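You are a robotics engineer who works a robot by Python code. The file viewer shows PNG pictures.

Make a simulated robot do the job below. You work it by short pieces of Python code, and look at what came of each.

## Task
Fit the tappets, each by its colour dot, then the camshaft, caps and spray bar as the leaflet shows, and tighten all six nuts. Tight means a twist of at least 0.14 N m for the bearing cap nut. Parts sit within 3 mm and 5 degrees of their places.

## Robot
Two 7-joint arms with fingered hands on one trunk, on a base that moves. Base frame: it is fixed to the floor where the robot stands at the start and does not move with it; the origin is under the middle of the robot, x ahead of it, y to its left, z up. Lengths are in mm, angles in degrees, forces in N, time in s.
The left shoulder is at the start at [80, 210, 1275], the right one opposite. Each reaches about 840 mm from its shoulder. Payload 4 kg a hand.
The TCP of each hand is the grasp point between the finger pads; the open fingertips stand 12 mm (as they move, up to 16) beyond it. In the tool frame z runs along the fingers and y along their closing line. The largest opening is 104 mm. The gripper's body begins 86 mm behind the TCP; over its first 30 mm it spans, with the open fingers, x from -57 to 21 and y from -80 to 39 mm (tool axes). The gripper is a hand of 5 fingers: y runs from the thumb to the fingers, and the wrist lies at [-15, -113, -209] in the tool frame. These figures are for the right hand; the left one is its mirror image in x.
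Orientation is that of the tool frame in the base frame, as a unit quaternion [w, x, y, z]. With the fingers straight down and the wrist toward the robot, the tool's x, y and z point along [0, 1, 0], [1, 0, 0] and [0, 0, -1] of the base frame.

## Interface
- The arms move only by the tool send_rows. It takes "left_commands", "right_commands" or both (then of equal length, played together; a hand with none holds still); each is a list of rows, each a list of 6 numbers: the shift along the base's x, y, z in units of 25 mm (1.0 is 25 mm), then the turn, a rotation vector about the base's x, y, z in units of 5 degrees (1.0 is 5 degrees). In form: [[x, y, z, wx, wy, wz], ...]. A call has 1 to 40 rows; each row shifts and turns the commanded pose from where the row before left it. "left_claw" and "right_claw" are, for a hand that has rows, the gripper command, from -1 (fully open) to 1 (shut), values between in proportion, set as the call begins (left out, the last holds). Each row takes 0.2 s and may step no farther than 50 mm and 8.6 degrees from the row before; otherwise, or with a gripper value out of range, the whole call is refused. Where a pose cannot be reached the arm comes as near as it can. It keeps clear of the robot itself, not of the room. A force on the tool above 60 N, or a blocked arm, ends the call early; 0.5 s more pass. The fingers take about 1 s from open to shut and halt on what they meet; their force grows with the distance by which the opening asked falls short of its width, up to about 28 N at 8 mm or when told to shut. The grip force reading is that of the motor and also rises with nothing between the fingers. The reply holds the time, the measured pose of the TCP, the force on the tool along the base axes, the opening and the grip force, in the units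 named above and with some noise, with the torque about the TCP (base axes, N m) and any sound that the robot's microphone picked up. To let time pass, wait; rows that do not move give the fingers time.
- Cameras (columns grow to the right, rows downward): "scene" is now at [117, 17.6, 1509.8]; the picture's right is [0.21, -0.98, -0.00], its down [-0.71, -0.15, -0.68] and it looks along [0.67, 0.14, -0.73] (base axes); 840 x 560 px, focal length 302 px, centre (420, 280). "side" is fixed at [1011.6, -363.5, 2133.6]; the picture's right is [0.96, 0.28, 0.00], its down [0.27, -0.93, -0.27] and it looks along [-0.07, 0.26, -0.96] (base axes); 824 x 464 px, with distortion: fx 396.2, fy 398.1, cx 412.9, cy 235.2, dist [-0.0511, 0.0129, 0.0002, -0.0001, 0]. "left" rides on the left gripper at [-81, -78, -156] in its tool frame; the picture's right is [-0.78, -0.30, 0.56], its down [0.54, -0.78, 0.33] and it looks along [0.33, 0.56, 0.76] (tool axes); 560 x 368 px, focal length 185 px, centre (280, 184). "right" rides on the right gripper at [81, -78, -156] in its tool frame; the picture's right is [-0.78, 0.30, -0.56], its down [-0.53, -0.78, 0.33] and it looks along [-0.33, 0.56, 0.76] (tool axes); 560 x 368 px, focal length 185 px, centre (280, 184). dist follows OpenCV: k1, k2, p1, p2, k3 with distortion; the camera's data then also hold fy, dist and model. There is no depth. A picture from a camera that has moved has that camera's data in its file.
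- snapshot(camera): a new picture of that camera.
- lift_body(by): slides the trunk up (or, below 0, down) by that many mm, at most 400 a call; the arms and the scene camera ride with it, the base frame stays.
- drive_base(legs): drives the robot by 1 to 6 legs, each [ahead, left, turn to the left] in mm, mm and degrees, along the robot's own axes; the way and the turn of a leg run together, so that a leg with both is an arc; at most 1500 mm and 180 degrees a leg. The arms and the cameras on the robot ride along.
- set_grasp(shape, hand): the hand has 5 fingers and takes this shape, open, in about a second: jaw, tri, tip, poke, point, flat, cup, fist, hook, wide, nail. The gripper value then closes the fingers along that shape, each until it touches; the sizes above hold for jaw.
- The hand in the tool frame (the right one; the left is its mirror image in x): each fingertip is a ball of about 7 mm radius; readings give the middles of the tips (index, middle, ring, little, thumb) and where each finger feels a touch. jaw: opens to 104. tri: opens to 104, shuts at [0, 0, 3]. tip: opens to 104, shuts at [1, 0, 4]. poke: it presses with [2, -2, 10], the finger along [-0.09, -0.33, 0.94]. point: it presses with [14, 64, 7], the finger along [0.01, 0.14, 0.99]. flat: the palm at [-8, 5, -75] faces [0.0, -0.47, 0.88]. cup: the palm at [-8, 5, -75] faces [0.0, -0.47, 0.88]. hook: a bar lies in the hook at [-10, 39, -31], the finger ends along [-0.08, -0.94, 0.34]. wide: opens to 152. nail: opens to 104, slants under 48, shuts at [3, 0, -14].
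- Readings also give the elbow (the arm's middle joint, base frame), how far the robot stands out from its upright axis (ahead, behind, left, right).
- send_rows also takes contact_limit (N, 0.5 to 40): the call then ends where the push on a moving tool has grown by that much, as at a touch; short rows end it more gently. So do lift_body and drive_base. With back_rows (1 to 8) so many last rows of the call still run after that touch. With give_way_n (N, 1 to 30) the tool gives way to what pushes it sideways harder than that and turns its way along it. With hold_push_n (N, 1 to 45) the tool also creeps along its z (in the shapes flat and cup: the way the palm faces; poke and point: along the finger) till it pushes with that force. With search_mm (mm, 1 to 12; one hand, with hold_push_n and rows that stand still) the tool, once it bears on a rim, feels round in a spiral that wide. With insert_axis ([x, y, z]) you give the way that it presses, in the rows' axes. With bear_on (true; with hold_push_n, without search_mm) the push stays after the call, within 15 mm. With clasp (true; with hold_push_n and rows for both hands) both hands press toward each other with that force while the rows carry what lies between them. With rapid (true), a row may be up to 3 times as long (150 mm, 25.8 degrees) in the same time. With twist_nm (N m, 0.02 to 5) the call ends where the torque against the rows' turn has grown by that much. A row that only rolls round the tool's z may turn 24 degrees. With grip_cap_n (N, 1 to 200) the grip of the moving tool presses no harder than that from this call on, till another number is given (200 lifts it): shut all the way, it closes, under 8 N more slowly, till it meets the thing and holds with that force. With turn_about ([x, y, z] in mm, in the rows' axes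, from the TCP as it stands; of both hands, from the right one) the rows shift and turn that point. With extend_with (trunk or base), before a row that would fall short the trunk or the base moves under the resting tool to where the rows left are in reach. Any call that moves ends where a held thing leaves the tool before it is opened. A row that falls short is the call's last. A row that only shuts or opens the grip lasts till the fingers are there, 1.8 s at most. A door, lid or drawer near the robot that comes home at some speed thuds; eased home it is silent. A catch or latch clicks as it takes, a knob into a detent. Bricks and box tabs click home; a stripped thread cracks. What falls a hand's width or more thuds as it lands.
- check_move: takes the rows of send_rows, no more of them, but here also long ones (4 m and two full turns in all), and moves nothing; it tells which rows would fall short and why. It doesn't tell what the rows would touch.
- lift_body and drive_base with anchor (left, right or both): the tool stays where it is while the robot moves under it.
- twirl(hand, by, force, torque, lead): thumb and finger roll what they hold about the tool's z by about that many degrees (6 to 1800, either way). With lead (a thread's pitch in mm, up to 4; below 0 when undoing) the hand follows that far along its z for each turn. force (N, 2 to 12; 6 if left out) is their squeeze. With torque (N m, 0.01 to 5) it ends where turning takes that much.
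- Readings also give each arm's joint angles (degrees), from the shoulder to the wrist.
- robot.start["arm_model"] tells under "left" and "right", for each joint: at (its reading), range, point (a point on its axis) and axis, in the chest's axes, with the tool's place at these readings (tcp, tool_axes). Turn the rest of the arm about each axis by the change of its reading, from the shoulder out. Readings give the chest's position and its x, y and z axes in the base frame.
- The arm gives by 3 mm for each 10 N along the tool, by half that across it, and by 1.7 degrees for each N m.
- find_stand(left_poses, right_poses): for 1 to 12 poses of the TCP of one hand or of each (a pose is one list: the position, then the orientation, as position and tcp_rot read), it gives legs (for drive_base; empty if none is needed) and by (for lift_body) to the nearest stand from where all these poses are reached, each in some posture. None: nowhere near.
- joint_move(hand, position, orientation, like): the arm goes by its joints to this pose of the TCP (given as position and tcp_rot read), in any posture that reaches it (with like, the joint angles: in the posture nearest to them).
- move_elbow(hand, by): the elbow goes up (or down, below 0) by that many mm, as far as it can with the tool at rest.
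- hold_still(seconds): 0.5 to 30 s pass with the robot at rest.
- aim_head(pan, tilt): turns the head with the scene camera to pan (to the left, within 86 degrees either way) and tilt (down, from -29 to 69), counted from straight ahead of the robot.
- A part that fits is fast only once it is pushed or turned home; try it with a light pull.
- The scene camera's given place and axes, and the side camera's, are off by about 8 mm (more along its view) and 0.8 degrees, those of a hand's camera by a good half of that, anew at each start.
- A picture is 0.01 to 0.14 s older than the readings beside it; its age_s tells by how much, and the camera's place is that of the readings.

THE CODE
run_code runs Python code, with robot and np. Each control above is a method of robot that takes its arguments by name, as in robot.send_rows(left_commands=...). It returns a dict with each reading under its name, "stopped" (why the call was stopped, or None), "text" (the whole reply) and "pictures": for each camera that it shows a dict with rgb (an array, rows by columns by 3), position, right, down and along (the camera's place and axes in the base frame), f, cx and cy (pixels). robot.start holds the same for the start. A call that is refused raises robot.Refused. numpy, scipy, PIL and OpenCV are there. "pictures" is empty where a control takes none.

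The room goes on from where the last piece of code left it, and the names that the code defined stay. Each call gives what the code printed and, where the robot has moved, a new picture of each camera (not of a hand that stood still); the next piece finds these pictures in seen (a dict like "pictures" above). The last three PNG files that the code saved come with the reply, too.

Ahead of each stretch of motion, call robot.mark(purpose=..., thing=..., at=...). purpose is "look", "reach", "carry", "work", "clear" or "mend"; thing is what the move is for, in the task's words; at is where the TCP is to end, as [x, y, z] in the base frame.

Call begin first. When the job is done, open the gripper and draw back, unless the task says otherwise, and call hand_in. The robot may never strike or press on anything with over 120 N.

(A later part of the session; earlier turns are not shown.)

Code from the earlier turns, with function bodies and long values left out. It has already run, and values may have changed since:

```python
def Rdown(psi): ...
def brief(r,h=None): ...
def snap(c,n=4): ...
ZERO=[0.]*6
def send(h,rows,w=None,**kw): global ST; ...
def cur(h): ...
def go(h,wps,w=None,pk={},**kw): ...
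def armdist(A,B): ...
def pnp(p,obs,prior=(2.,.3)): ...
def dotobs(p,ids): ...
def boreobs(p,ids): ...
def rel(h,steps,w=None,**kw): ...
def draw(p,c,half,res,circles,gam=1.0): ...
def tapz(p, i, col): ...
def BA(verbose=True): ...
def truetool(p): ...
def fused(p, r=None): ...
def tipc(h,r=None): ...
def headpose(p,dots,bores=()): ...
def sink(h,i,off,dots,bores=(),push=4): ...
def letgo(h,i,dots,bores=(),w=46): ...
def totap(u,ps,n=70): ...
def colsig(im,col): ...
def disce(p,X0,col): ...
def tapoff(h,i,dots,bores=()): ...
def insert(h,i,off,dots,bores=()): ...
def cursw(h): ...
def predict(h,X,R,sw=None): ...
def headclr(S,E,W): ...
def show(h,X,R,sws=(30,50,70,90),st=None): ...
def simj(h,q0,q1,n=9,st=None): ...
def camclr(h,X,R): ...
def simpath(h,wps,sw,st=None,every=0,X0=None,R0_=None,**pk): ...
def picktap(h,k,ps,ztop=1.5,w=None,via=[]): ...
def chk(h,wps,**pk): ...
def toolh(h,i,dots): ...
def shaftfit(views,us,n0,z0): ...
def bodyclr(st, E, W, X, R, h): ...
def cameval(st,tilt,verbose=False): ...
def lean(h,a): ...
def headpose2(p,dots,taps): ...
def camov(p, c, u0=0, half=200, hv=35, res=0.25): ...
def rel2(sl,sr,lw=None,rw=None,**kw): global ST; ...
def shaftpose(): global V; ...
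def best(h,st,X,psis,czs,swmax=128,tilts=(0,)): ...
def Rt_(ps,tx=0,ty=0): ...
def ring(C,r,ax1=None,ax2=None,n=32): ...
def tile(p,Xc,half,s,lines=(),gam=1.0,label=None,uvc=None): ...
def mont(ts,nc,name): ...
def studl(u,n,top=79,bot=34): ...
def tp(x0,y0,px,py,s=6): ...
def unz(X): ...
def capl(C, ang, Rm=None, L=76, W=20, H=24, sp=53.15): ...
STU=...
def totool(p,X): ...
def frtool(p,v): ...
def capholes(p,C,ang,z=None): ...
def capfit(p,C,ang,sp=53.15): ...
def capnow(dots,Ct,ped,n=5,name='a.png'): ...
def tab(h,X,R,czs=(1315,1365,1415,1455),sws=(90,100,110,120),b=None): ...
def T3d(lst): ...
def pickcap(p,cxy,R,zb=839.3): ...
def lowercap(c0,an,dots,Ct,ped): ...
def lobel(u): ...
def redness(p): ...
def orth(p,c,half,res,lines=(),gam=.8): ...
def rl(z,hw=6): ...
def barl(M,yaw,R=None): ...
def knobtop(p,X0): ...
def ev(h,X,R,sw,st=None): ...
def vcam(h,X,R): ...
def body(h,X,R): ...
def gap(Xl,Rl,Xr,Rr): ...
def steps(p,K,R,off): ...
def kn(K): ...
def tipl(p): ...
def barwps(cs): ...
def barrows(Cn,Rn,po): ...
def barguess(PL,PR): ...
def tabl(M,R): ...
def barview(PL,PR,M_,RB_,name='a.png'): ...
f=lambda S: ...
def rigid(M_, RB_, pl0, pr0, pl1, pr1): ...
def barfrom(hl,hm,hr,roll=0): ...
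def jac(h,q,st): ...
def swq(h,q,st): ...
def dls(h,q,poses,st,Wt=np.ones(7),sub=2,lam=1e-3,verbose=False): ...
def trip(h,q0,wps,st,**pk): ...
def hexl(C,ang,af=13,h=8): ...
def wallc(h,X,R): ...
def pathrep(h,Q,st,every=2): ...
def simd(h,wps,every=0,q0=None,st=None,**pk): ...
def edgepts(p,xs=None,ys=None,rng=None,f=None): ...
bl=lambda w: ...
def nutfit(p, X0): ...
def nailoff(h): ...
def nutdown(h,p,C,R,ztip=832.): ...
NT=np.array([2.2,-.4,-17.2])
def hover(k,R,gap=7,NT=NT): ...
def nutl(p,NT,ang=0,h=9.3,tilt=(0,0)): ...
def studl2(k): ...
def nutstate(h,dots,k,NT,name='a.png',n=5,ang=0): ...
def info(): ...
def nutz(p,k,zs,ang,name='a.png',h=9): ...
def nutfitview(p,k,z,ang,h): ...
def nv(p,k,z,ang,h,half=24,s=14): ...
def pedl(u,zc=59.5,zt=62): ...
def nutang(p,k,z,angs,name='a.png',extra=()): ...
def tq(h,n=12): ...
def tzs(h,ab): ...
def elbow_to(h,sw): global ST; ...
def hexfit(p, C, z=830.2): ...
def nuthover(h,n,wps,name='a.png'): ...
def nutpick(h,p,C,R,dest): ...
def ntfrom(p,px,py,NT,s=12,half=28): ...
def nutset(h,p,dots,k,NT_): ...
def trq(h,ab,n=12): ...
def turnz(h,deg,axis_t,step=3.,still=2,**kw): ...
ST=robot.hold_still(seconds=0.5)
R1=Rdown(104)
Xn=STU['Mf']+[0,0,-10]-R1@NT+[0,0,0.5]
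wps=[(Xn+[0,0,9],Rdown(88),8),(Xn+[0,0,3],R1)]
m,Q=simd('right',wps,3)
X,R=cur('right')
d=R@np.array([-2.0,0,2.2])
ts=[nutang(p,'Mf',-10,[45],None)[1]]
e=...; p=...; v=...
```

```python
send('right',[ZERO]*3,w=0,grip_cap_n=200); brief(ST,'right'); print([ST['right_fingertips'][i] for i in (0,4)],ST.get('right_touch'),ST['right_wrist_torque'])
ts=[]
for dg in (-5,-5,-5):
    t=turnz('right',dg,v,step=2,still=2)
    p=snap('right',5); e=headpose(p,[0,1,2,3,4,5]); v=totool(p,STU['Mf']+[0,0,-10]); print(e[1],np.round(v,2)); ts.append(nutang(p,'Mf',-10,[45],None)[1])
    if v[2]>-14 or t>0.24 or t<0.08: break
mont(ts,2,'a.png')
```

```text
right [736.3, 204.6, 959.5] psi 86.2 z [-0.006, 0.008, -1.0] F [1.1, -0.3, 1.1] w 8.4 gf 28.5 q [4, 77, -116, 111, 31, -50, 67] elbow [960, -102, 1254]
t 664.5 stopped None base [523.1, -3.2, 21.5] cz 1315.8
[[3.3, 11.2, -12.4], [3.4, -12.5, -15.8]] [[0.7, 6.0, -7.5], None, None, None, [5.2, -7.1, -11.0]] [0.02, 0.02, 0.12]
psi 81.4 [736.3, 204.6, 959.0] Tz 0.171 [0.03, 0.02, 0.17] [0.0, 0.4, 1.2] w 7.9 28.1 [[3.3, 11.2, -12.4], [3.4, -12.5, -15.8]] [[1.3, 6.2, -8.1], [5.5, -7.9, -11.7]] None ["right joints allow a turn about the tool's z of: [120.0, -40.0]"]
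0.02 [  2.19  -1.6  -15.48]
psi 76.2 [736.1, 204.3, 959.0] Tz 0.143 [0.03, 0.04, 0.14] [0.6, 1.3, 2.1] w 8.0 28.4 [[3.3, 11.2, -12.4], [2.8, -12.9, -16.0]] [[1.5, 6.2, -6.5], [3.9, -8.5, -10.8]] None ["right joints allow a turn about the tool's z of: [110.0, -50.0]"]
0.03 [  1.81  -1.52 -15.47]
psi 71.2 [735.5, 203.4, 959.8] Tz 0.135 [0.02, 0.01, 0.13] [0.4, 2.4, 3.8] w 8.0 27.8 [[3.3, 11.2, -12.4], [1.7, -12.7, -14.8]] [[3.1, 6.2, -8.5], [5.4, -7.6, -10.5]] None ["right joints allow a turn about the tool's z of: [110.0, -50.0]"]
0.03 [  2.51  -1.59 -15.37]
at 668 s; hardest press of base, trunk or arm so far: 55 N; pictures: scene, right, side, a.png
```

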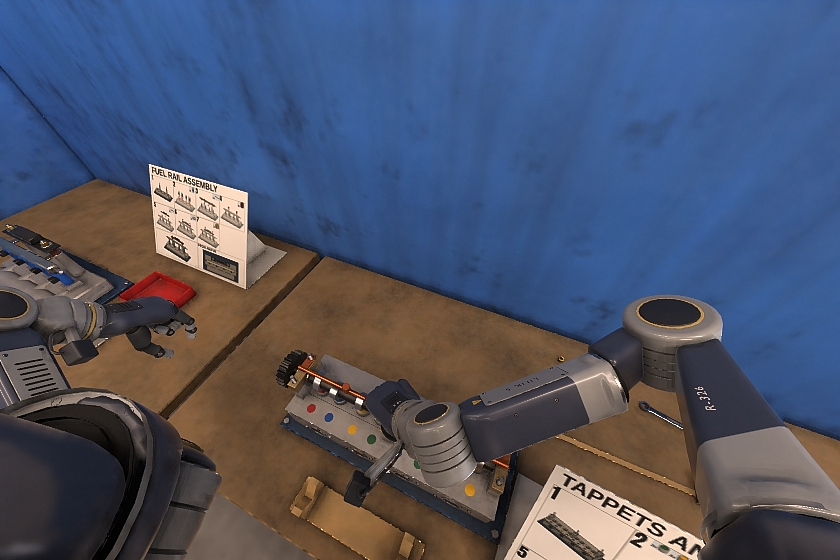

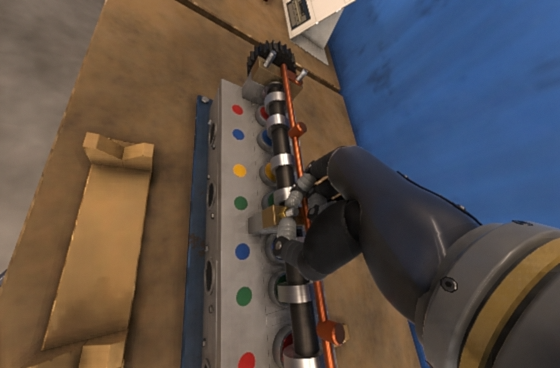

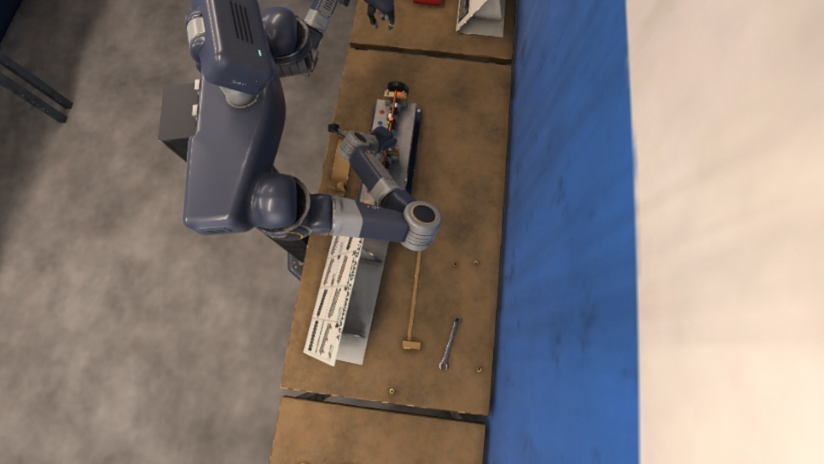

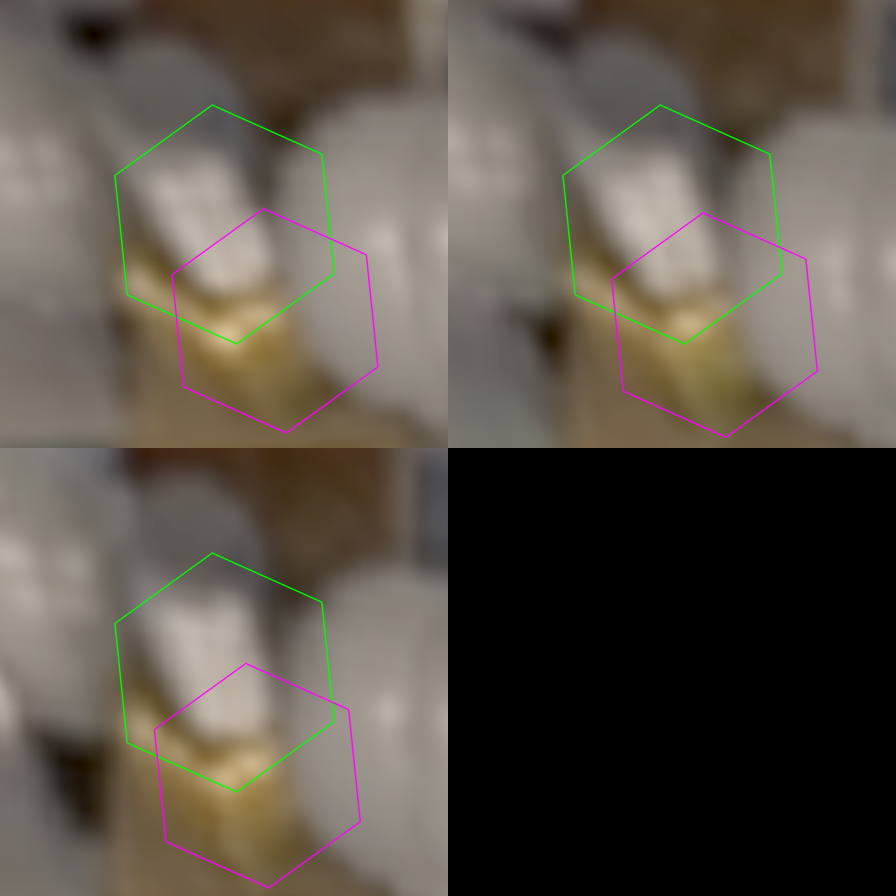

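```python
def tzmean(h,v,n=3,s=0.5):
    global ST
    o=[]
    for i in range(n):
        ST=robot.hold_still(seconds=s); X,R=cur(h); o.append(tzs(h,R@np.array([v[0],v[1],0.])))
    print('Tz',o,ST[h+'_force'],ST[h+'_wrist_torque']); return np.mean(o)
tzmean('right',v,3)
send('right',[ZERO]*2,w=22); brief(ST,'right')
tzmean('right',v,3)
p=snap('right',6); e=headpose(p,[0,1,2,3,4,5]); v=totool(p,STU['Mf']+[0,0,-10]); print(e[1],np.round(v,2))
ts=nutang(p,'Mf',-10,[47,42,37,32,27])
```

```text
Tz [np.float64(0.157), np.float64(0.12), np.float64(0.106)] [0.3, 2.2, 3.9] [0.03, 0.01, 0.1]
right [738.0, 202.9, 959.0] psi 70.9 z [-0.002, 0.011, -1.0] F [0.4, -1.8, 4.6] w 23.1 gf 0.0 q [2, 71, -113, 113, 25, -67, 81] elbow [946, -91, 1223]
t 671.0 stopped None base [523.1, -3.2, 21.5] cz 1313.3
Tz [np.float64(0.001), np.float64(-0.054), np.float64(-0.013)] [0.2, -1.0, 0.8] [0.05, -0.02, -0.01]
0.04 [  2.95  -0.93 -15.63]
at 673 s; hardest press of base, trunk or arm so far: 55 N; pictures: scene, right, side, a.png
```

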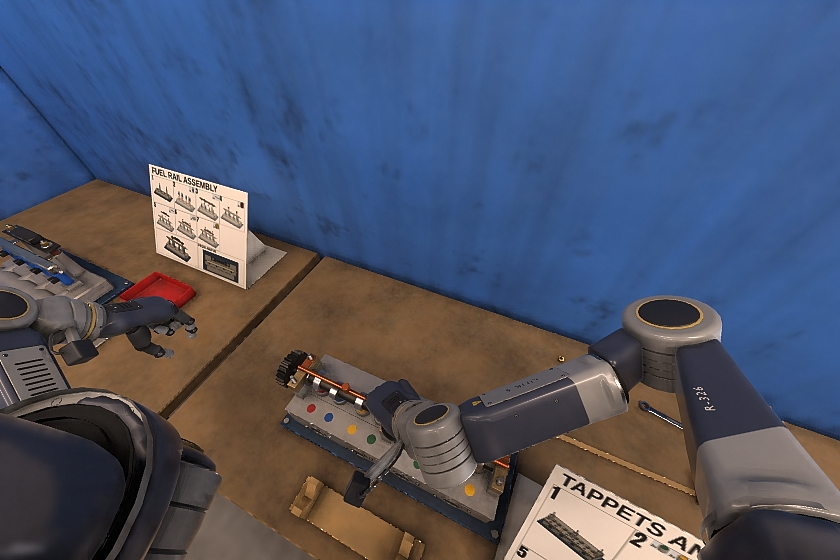

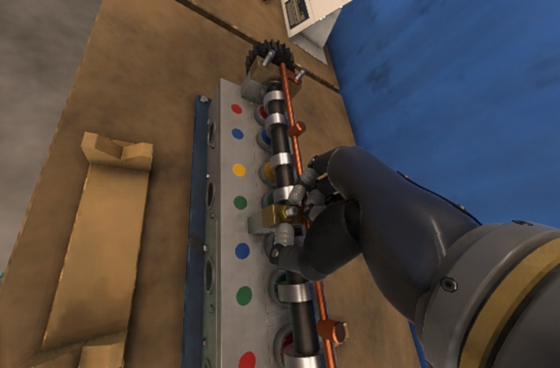

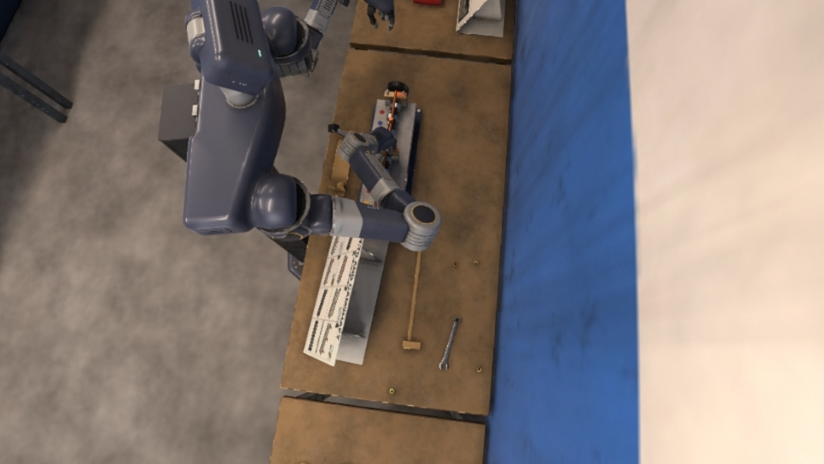

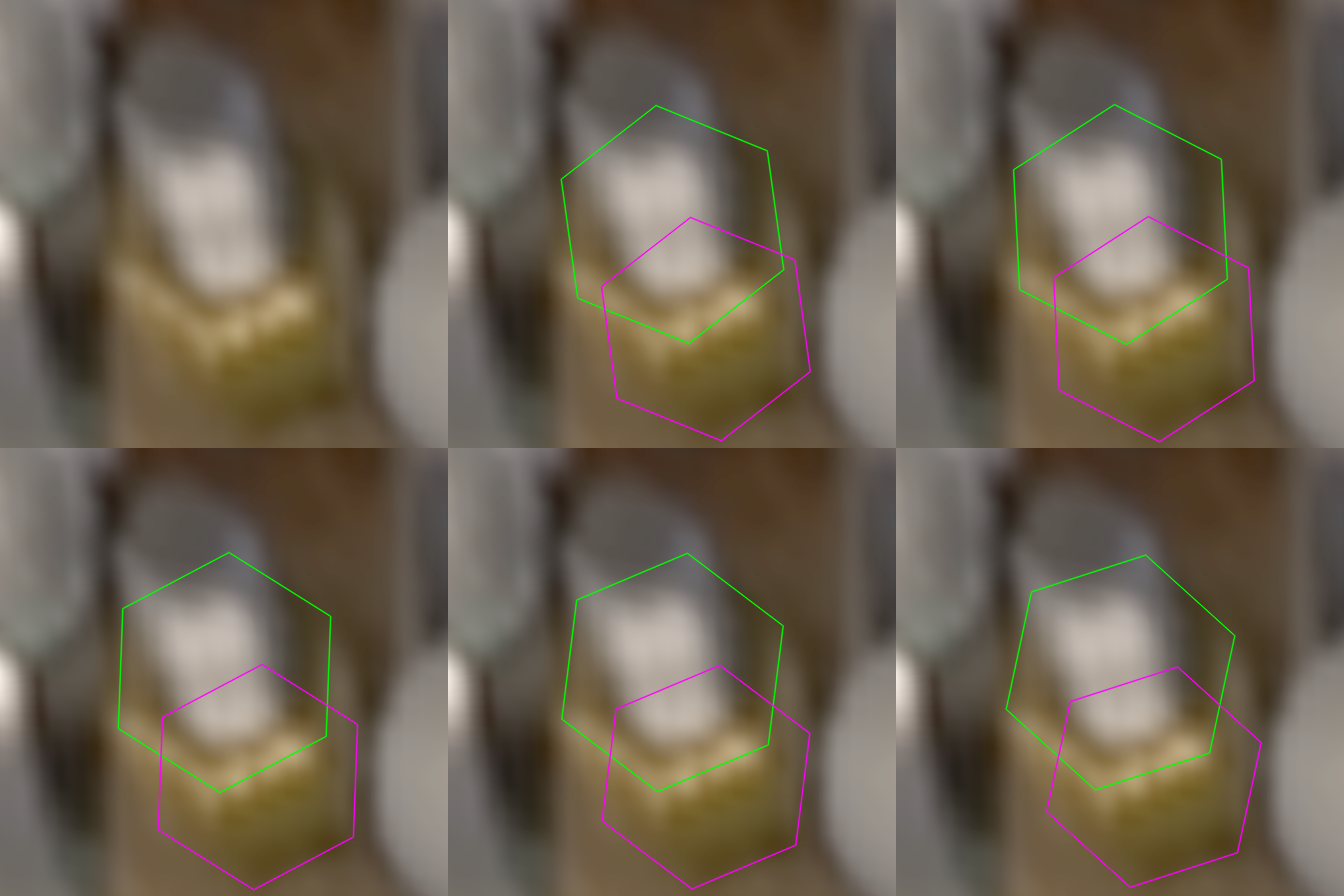

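```python
robot.mark(purpose='work',thing='bearing cap nut',at=[float(x) for x in cur('right')[0]])
X,R=cur('right'); ab=R@np.array([v[0],v[1],0]); d=R@np.array([v[0]-2.8,v[1]+1.0,0])
send('right',[[d[0]/25/5,d[1]/25/5,-0.2/25,0,0,5.6/5]]*5,turn_about=[float(x) for x in ab]); brief(ST,'right')
p=snap('right',5); e=headpose(p,[0,1,2,3,4,5]); v=totool(p,STU['Mf']+[0,0,-10]); print(e[1],np.round(v,2))
X,R=cur('right'); d=R@np.array([v[0]-2.8,v[1]+1.0,v[2]+16.8]); print(d)
rel('right',[d,[0,0,0],[0,0,0],[0,0,0]],w=0,grip_cap_n=200); brief(ST,'right'); print([ST['right_fingertips'][i] for i in (0,4)],ST.get('right_touch'),ST['right_wrist_torque'])
p=snap('right',5); e=headpose(p,[0,1,2,3,4,5]); v=totool(p,STU['Mf']+[0,0,-10]); print(e[1],np.round(v,2))
ts=[nutang(p,'Mf',-10,[31],None)[1]]
t=turnz('right',-27,v,step=3.9,still=0,twist_nm=0.2)
p=snap('right',5); e=headpose(p,[0,1,2,3,4,5]); v=totool(p,STU['Mf']+[0,0,-10]); print(e[1],np.round(v,2))
ts+=nutang(p,'Mf',-10,[31,21,11],None); mont(ts,3,'a.png')
```

```text
right [736.8, 203.4, 958.5] psi 98.9 z [-0.007, 0.011, -1.0] F [-0.2, 1.0, -0.3] w 23.1 gf 0.0 q [5, 83, -120, 109, 39, -36, 54] elbow [963, -106, 1287]
t 674.7 stopped None base [523.1, -3.2, 21.5] cz 1315.3
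0.01 [  3.03   0.35 -17.39]
[-0.42816038  1.287617    0.60539461]
right [736.9, 203.7, 957.6] psi 98.9 z [-0.007, 0.011, -1.0] F [0.2, -3.1, 2.8] w 12.3 gf 0.1 q [5, 83, -120, 109, 39, -36, 54] elbow [964, -102, 1287]
t 675.6 stopped None base [523.1, -3.3, 21.5] cz 1315.3
[[2.6, 13.3, -13.2], [1.1, -14.3, -14.1]] [[7.0, 9.7, -6.1], None, None, None, None] [0.07, 0.03, 0.05]
0.02 [  2.09  -0.27 -16.62]
psi 73.7 [733.3, 202.5, 957.9] Tz 0.169 [0.03, 0.04, 0.17] [-1.7, -0.1, 0.1] w 8.1 28.3 [[5.3, 11.3, -14.3], [0.2, -10.7, -15.2]] [[-0.6, 7.4, -8.2], [3.2, -7.1, -9.8]] stopped in row 7 (right hand): the torque grew by the amount asked; the commanded pose is now the measured one ["right joints allow a turn about the tool's z of: [110.0, -50.0]", 'stopped in row 7 (right hand): the torque grew by the amount asked; the commanded pose is now the measured one']
0.03 [  0.88  -0.79 -16.91]
at 678 s; hardest press of base, trunk or arm so far: 55 N; pictures: scene, right, side, a.png
```

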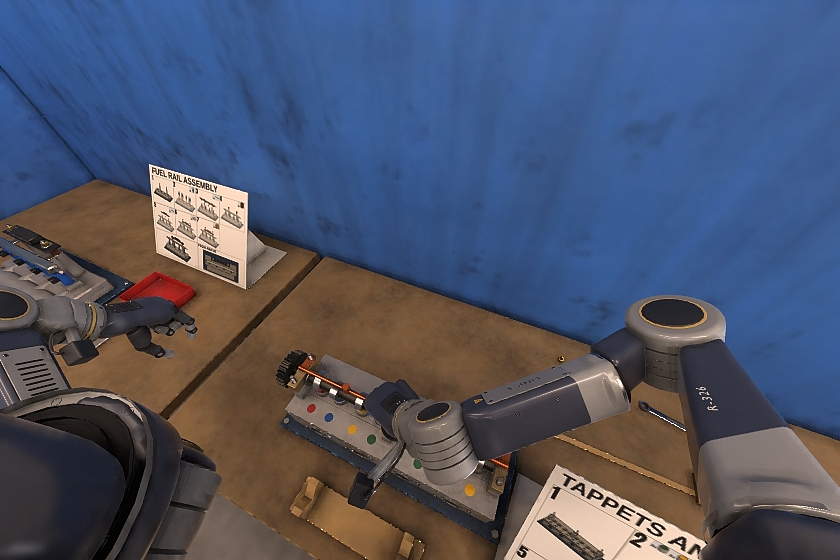

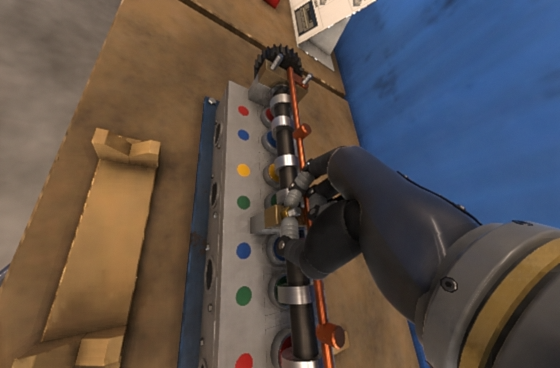

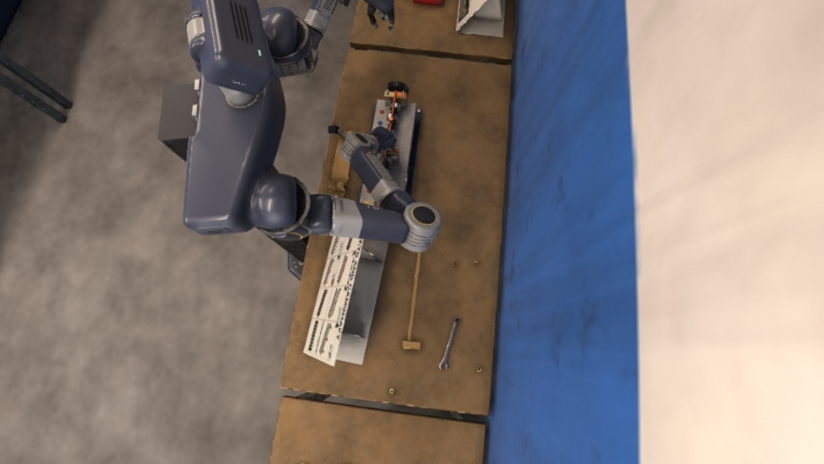

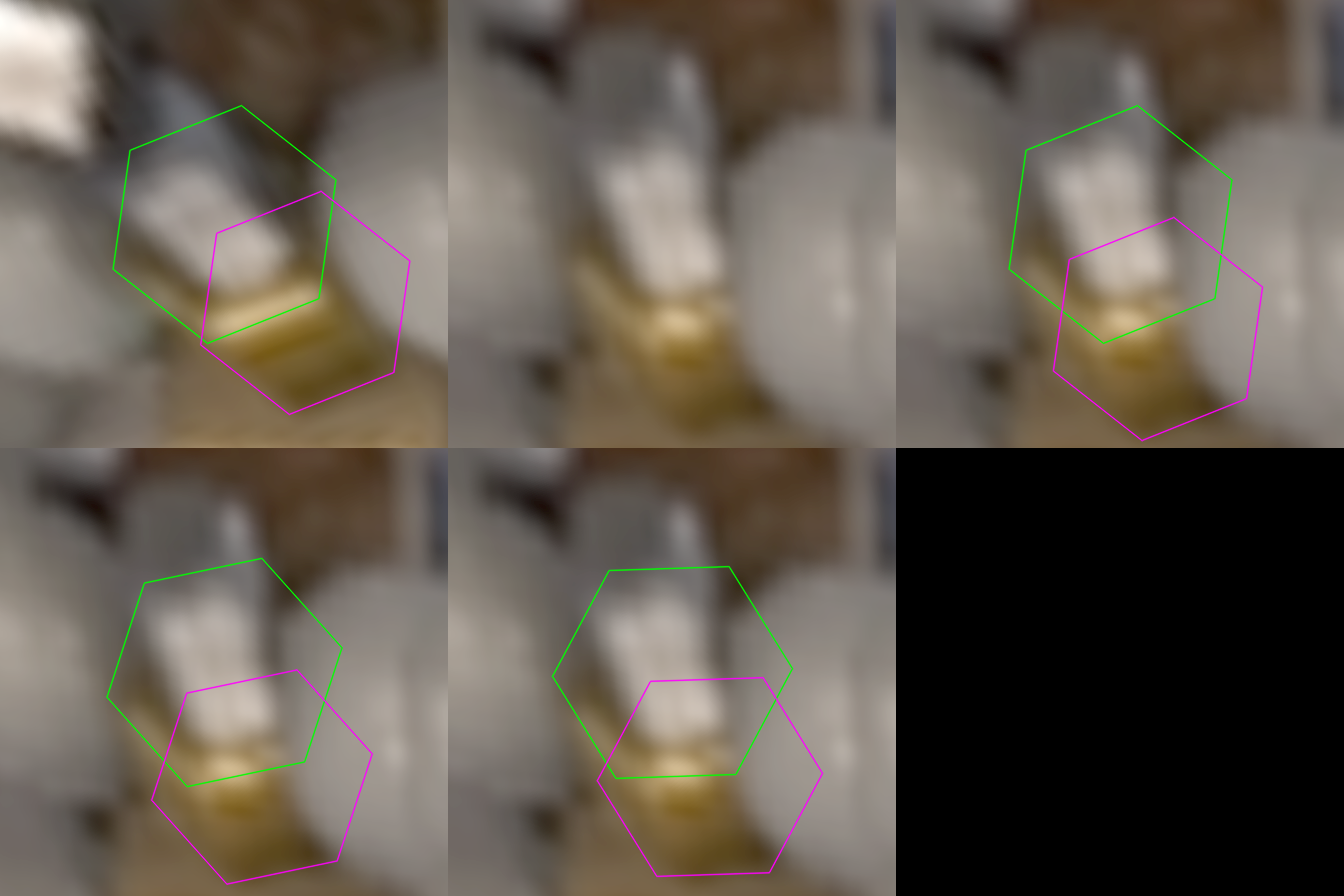

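```python
robot.mark(purpose='clear',thing='bearing cap nut',at=[float(x) for x in cur('right')[0]+[0,0,25]])
rel('right',[[0,0,0],[0,0,2],[0,0,5]],w=22); brief(ST,'right')
p=snap('right',6); e=headpose(p,[0,1,2,3,4,5]); v=totool(p,STU['Mf']+[0,0,-10]); print(e[1],np.round(v,2))
ts=nutang(p,'Mf',-10,[31,26,21,16,11])
R1=Rdown(99); Xn=STU['Mr']+[0,0,-7]-R1@np.array([2.5,-1,-16.9])+[0,0,0.5]
X,R=cur('right')
wps=[(np.r_[X[:2],990],Rdown(80),10),(np.r_[Xn[:2],990],Rdown(96),10),(Xn+[0,0,6],R1)]
m,Q=simd('right',wps,2)
```

```text
right [735.5, 202.9, 964.2] psi 73.6 z [-0.007, 0.007, -1.0] F [0.4, 0.2, -1.0] w 21.9 gf 0.0 q [2, 72, -112, 113, 27, -65, 78] elbow [951, -96, 1227]
t 679.8 stopped None base [523.1, -3.2, 21.5] cz 1313.7
0.03 [ 1.28 -0.51 -9.86]
0 [734 204 970] tilt 0 sw 87 [   3   73 -112  114   29  -64   76] [ 74 129  33  64 151 163 395   1]
2 [752 206 990] tilt 0 sw 94 [   7   81 -111  113   39  -52   62] [100 130  34  52 172 171 380  19]
4 [787 212 988] tilt 0 sw 104 [  10   88 -115  107   55  -35   42] [118 131  32  35 171 160 341   4]
6 [789 212 966] tilt 0 sw 106 [  10   87 -118  104   55  -31   37] [107 122  29  31 153 142 334   5]
rows 7 min arm,hand,margin,|q6|,head,cam,wall,stud [ 74 122  29  31 151 142 334   1]
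at 680 s; hardest press of base, trunk or arm so far: 55 N; pictures: scene, right, side, a.png
```

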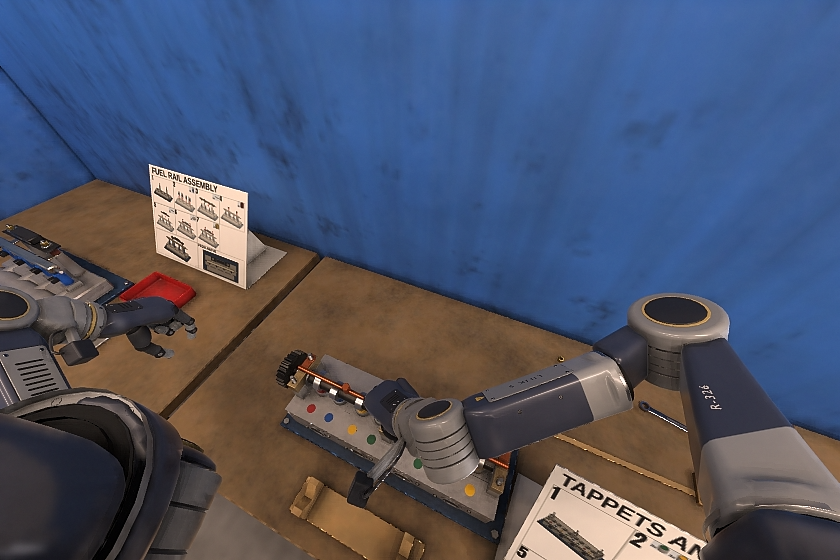

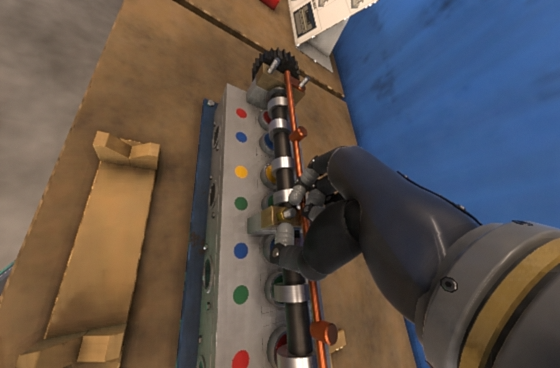

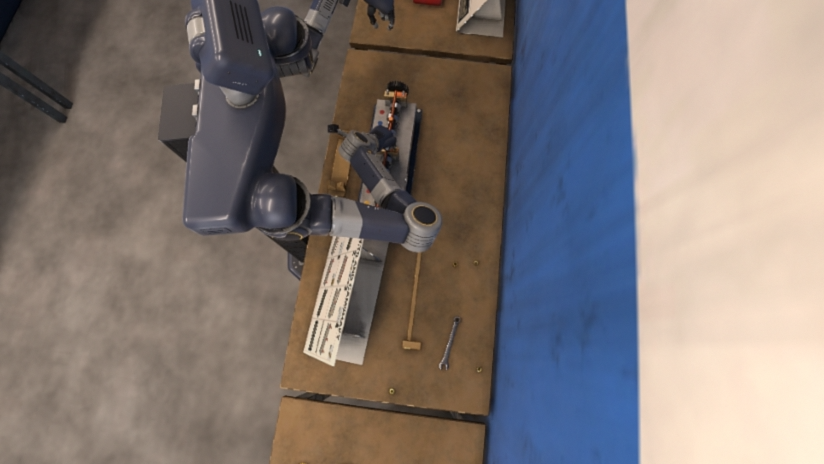

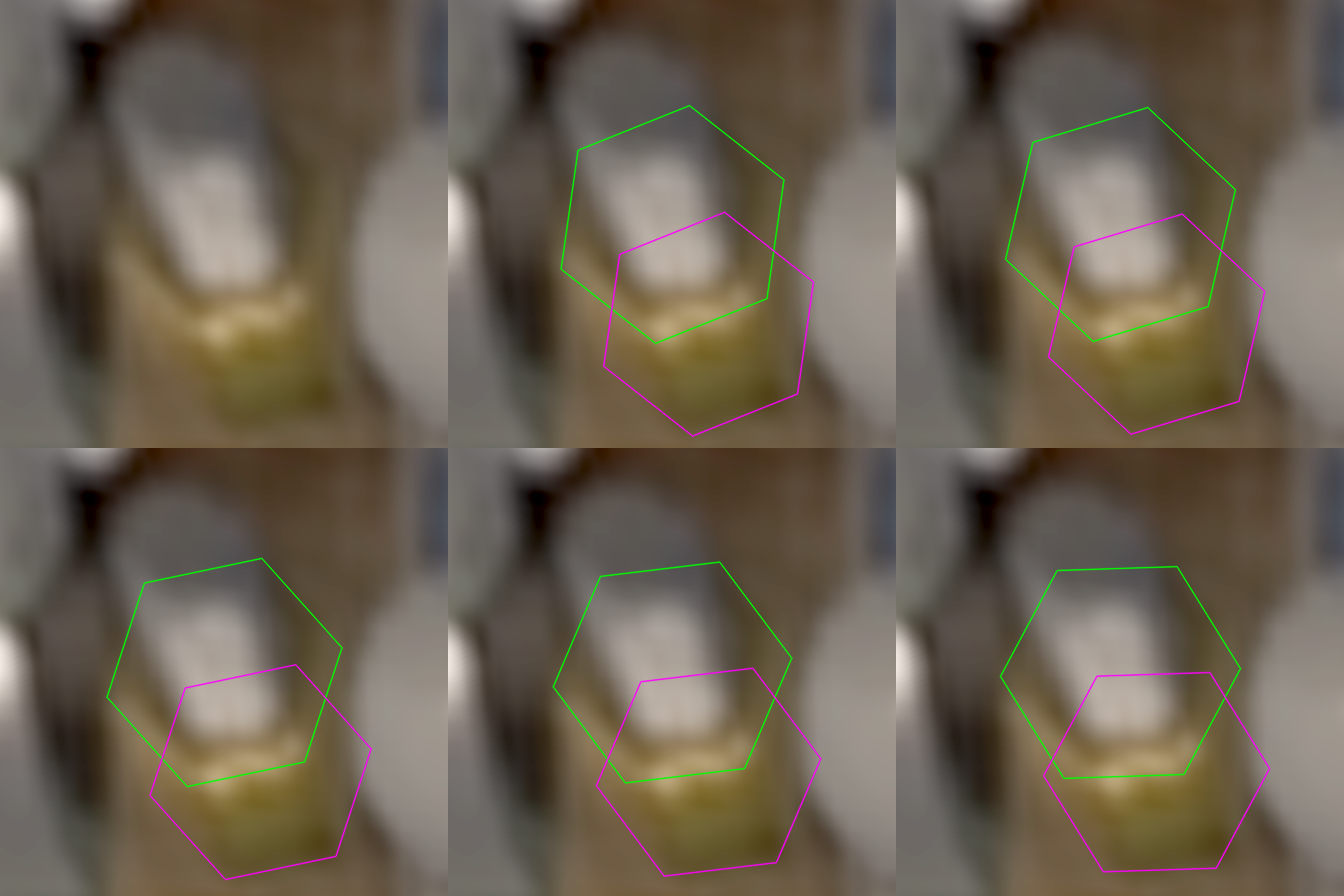

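```python
robot.mark(purpose='reach',thing='bearing cap nut',at=[float(x) for x in Xn])
wps=[(np.r_[X[:2],992],Rdown(78),8),(np.r_[Xn[:2],992],Rdown(96),8),(Xn+[0,0,6],R1)]
go('right',wps,pk=dict(vmax=30,acc=12)); print(round(cursw('right')),ST.get('right_touch'))
p=snap('right',6); e=headpose(p,[0,1,2,3,4,5]); v=totool(p,STU['Mr']+[0,0,-7]); print(e[1],np.round(v,2))
ts=nutang(p,'Mr',-7,[36,31,26])
mont([tile(p,STU['Mr']-[0,0,10],22,14,L,.6) for L in ([],hexl(STU['Mr']+[0,0,-7],31,13,9.5)+studl2('Mr'))],2,'b.png')
```

```text
right [787.8, 211.0, 968.5] psi 98.8 z [-0.008, -0.003, -1.0] F [-0.2, -0.4, -0.6] w 21.9 gf 0.1 q [9, 86, -118, 104, 55, -31, 38] elbow [972, -126, 1304]
t 681.7 stopped None base [523.1, -3.2, 21.5] cz 1314.0
105 None
0.03 [  0.7    0.67 -11.04]
at 682 s; hardest press of base, trunk or arm so far: 55 N; pictures: scene, right, side, a.png, b.png
```

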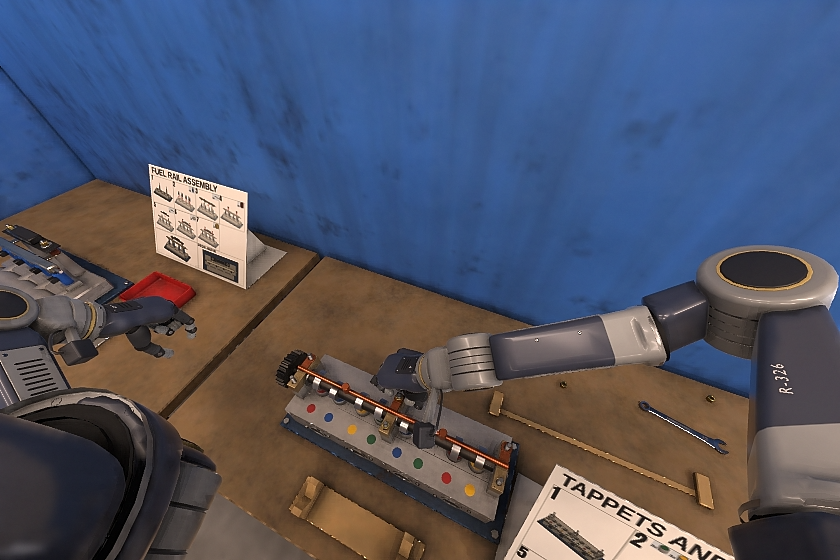

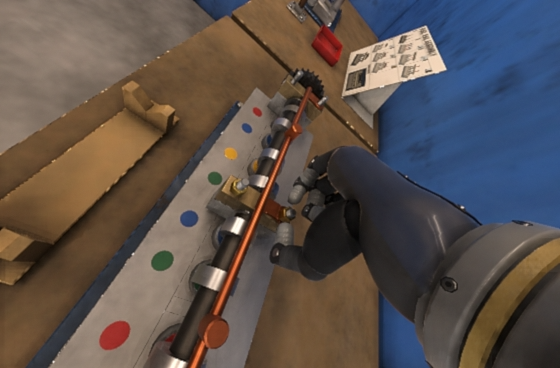

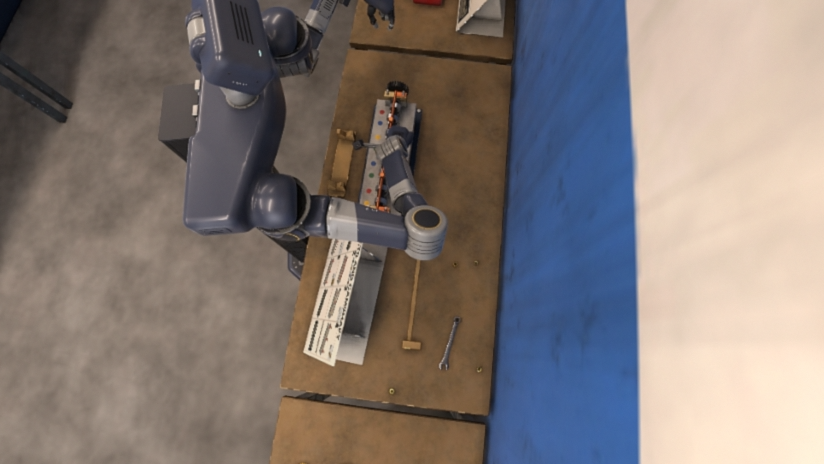

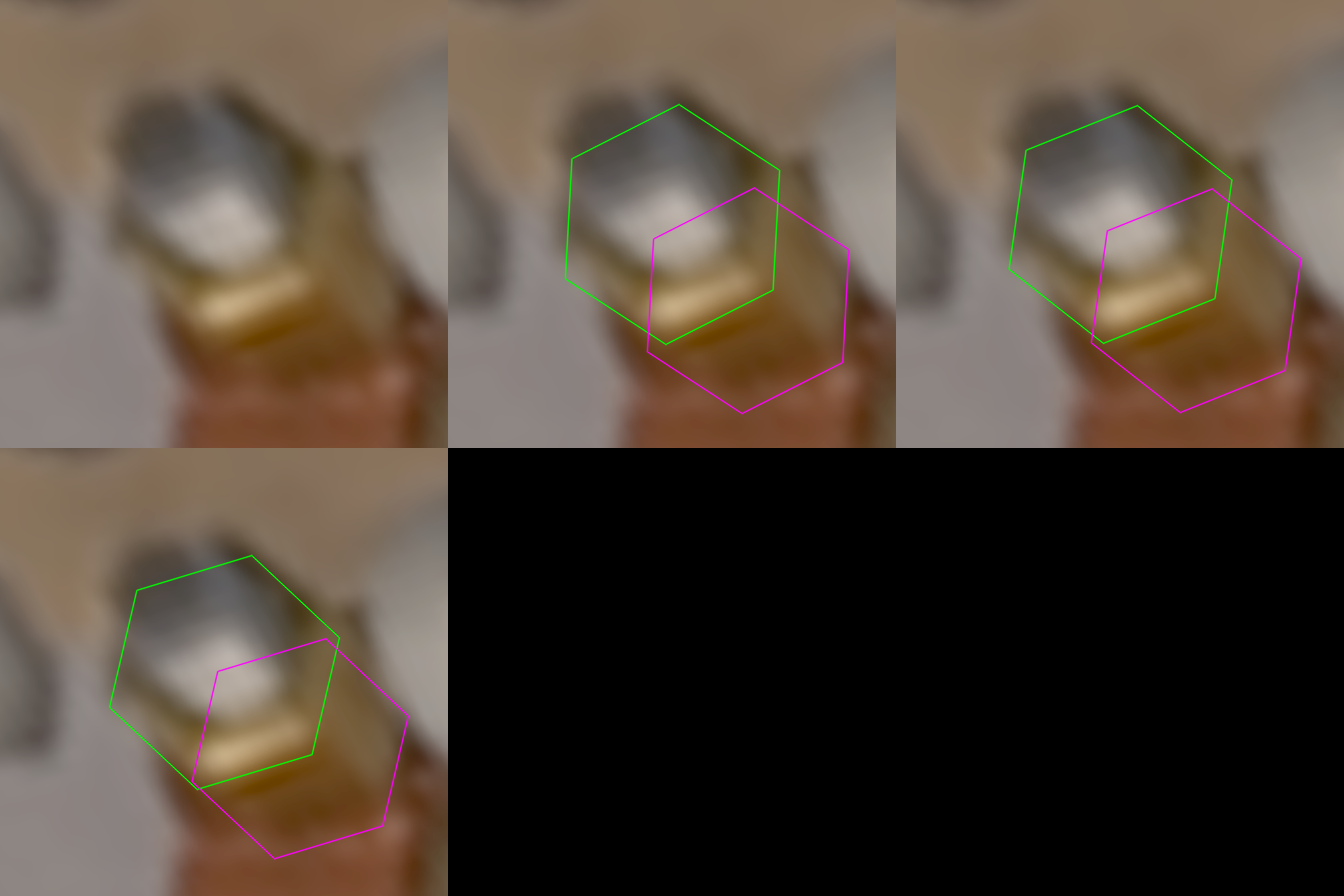

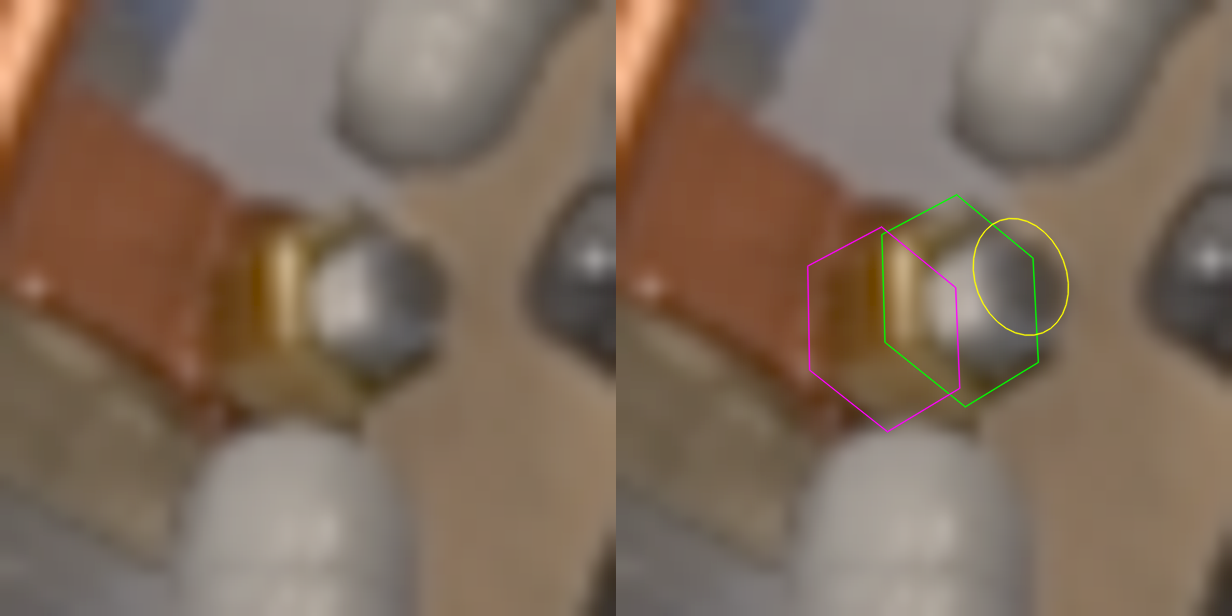

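```python
GP=np.array([2.3,-0.8,-16.9])
def look(h,k,top,dots,n=5):
    p=snap(h,n); e=headpose(p,dots); v=totool(p,STU[k]+[0,0,top]); print('fit',e[1],'nut top in tool',np.round(v,2)); return p,v
def gripnut(h,k,top,dots,v,gp=GP):
    m=1 if h=='right' else -1
    X,R=cur(h); d=R@(v-gp*[m,1,1])
    robot.mark(purpose='work',thing='bearing cap nut',at=[float(x) for x in X+d])
    rel(h,[d*.6,d*.4]); print(np.round(d,1),ST[h+'_force'],ST.get(h+'_touch'))
    send(h,[ZERO]*4,w=0,grip_cap_n=200); brief(ST,h); print([ST[h+'_fingertips'][i] for i in (0,4)],ST.get(h+'_touch'),ST[h+'_wrist_torque'])
    return look(h,k,top,dots)
D6=[0,1,2,3,4,5]
v=totool(p,STU['Mr']+[0,0,-5.7])
p,v=gripnut('right','Mr',-5.7,D6,v)
ts=[nutang(p,'Mr',-5.7,[31],None)[1]]
if v[2]<-15.3:
    t=turnz('right',-32,v,step=4,still=0,twist_nm=0.21)
    p,v=look('right','Mr',-5.7,D6)
    ts+=nutang(p,'Mr',-5.7,[31,21,11],None)
mont(ts,3,'a.png')
```

```text
[ 1.3  1.7 -4.6] [-0.3, -0.6, 0.0] None
right [789.9, 213.7, 963.8] psi 98.8 z [-0.008, -0.001, -1.0] F [0.4, 0.6, 1.2] w 6.7 gf 27.5 q [9, 86, -118, 103, 55, -30, 37] elbow [973, -124, 1301]
t 684.5 stopped None base [523.1, -3.2, 21.5] cz 1314.0
[[3.7, 9.9, -13.1], [2.3, -12.2, -15.3]] [[2.3, 5.0, -6.6], None, None, None, [0.8, -7.6, -11.0]] [0.06, 0.02, -0.01]
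fit 0.02 nut top in tool [  3.4   -1.32 -15.94]
psi 66.9 [792.2, 211.4, 963.4] Tz 0.119 [0.05, 0.08, 0.12] [2.1, -0.4, 3.7] w 5.7 28.3 [[3.0, 9.6, -12.0], [1.3, -13.7, -15.0]] [[4.5, 6.0, -7.0], [5.8, -8.8, -8.5]] None ["right joints allow a turn about the tool's z of: [120.0, -40.0]"]
fit 0.03 nut top in tool [  4.23  -2.86 -15.53]
at 687 s; hardest press of base, trunk or arm so far: 55 N; pictures: scene, right, side, a.png
```

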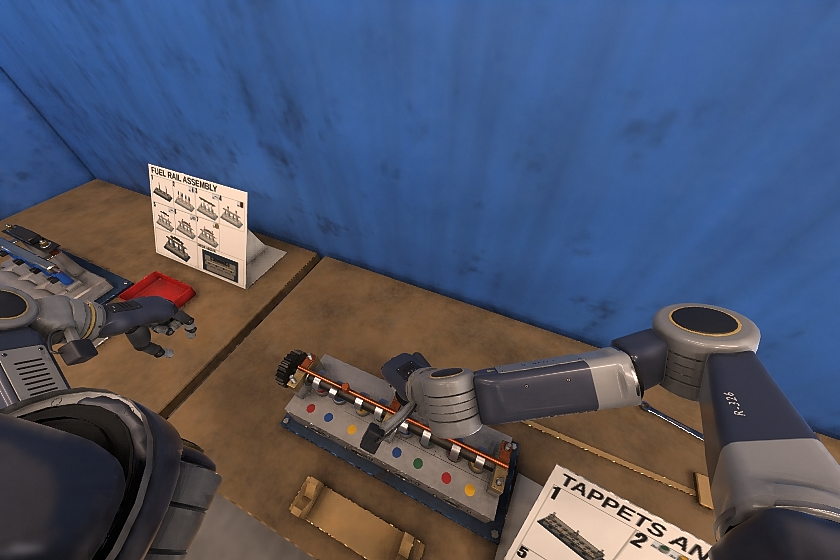

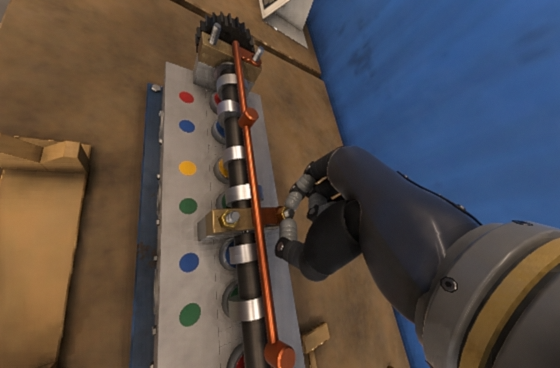

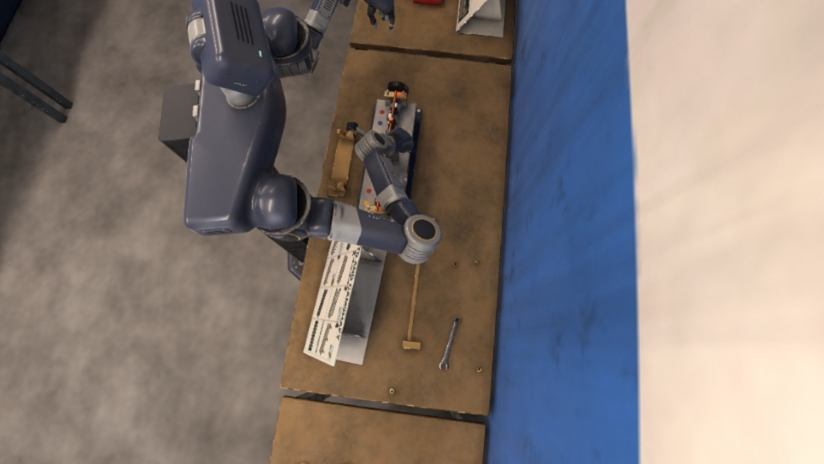

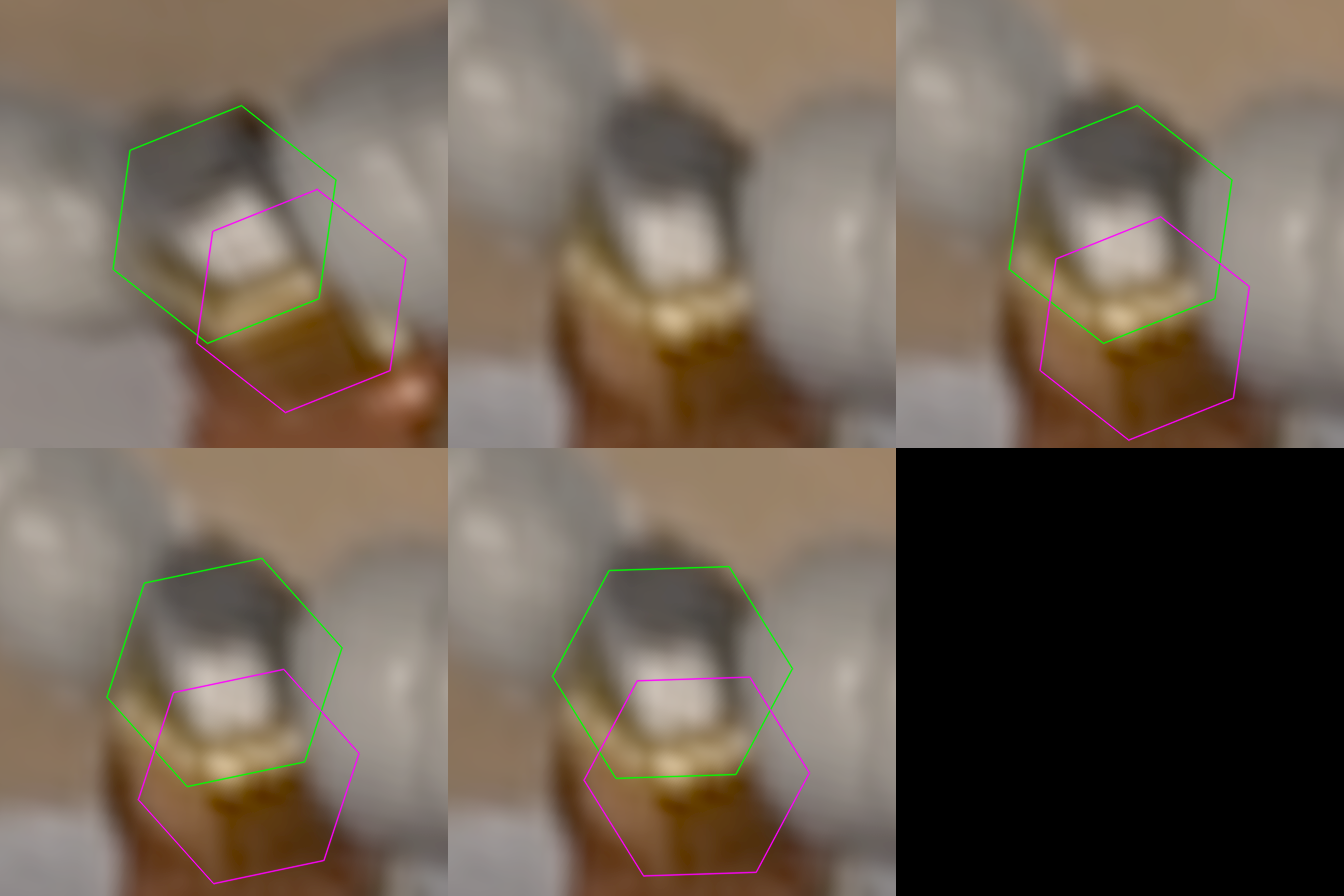

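```python
def backturn(h,deg,v,gp=GP,w=20,dz=0):
    m=1 if h=='right' else -1
    X,R=cur(h); ab=R@np.array([v[0],v[1],0]); n=int(np.ceil(abs(deg)/7))
    send(h,[ZERO]+[[0,0,dz/25/n,0,0,deg/n/5]]*n,w=w,turn_about=[float(x) for x in ab]); brief(ST,h)
backturn('right',29,v,dz=1.0)
p,v=look('right','Mr',-5.7,D6)
ts=[nutang(p,'Mr',-5.7,[31],None)[1]]
p,v=gripnut('right','Mr',-5.7,D6,v,np.array([1.2,-0.8,-16.3]))
t=turnz('right',-27,v,step=4,still=0,twist_nm=0.175)
p,v=look('right','Mr',-5.7,D6)
ts+=nutang(p,'Mr',-5.7,[31,21],None)
mont(ts,2,'a.png')
```

```text
right [789.1, 215.0, 964.3] psi 96.0 z [-0.002, -0.002, -1.0] F [0.6, 0.5, 0.0] w 19.8 gf 0.1 q [10, 84, -115, 104, 52, -35, 40] elbow [971, -128, 1284]
t 690.5 stopped None base [523.1, -3.2, 21.5] cz 1309.3
fit 0.05 nut top in tool [  2.26  -3.27 -15.07]
[-0.8 -2.6 -1.2] [0.4, 0.1, 0.0] None
right [788.3, 212.9, 963.5] psi 95.7 z [0.0, 0.0, -1.0] F [2.7, 1.1, 3.0] w 6.3 gf 27.9 q [10, 83, -115, 105, 51, -36, 41] elbow [969, -130, 1284]
t 693.1 stopped None base [523.1, -3.2, 21.5] cz 1309.4
[[3.6, 10.4, -13.2], [3.0, -13.1, -14.1]] [[2.3, 5.9, -6.5], None, None, None, [1.7, -8.7, -10.1]] [0.03, 0.0, -0.02]
fit 0.04 nut top in tool [  2.62  -1.41 -16.07]
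psi 71.9 [788.3, 212.0, 963.0] Tz 0.135 [0.08, 0.0, 0.13] [0.2, 1.9, -1.5] w 5.9 28.3 [[3.6, 10.1, -12.6], [1.0, -13.1, -14.9]] [[-0.6, 4.2, -6.8], [1.2, -8.1, -11.7]] stopped in row 7 (right hand): the torque grew by the amount asked; the commanded pose is now the measured one ["right joints allow a turn about the tool's z of: [120.0, -30.0]", 'stopped in row 7 (right hand): the torque grew by the amount asked; the commanded pose is now the measured one']
fit 0.03 nut top in tool [  1.31  -2.33 -15.95]
at 696 s; hardest press of base, trunk or arm so far: 55 N; pictures: scene, right, side, a.png
```

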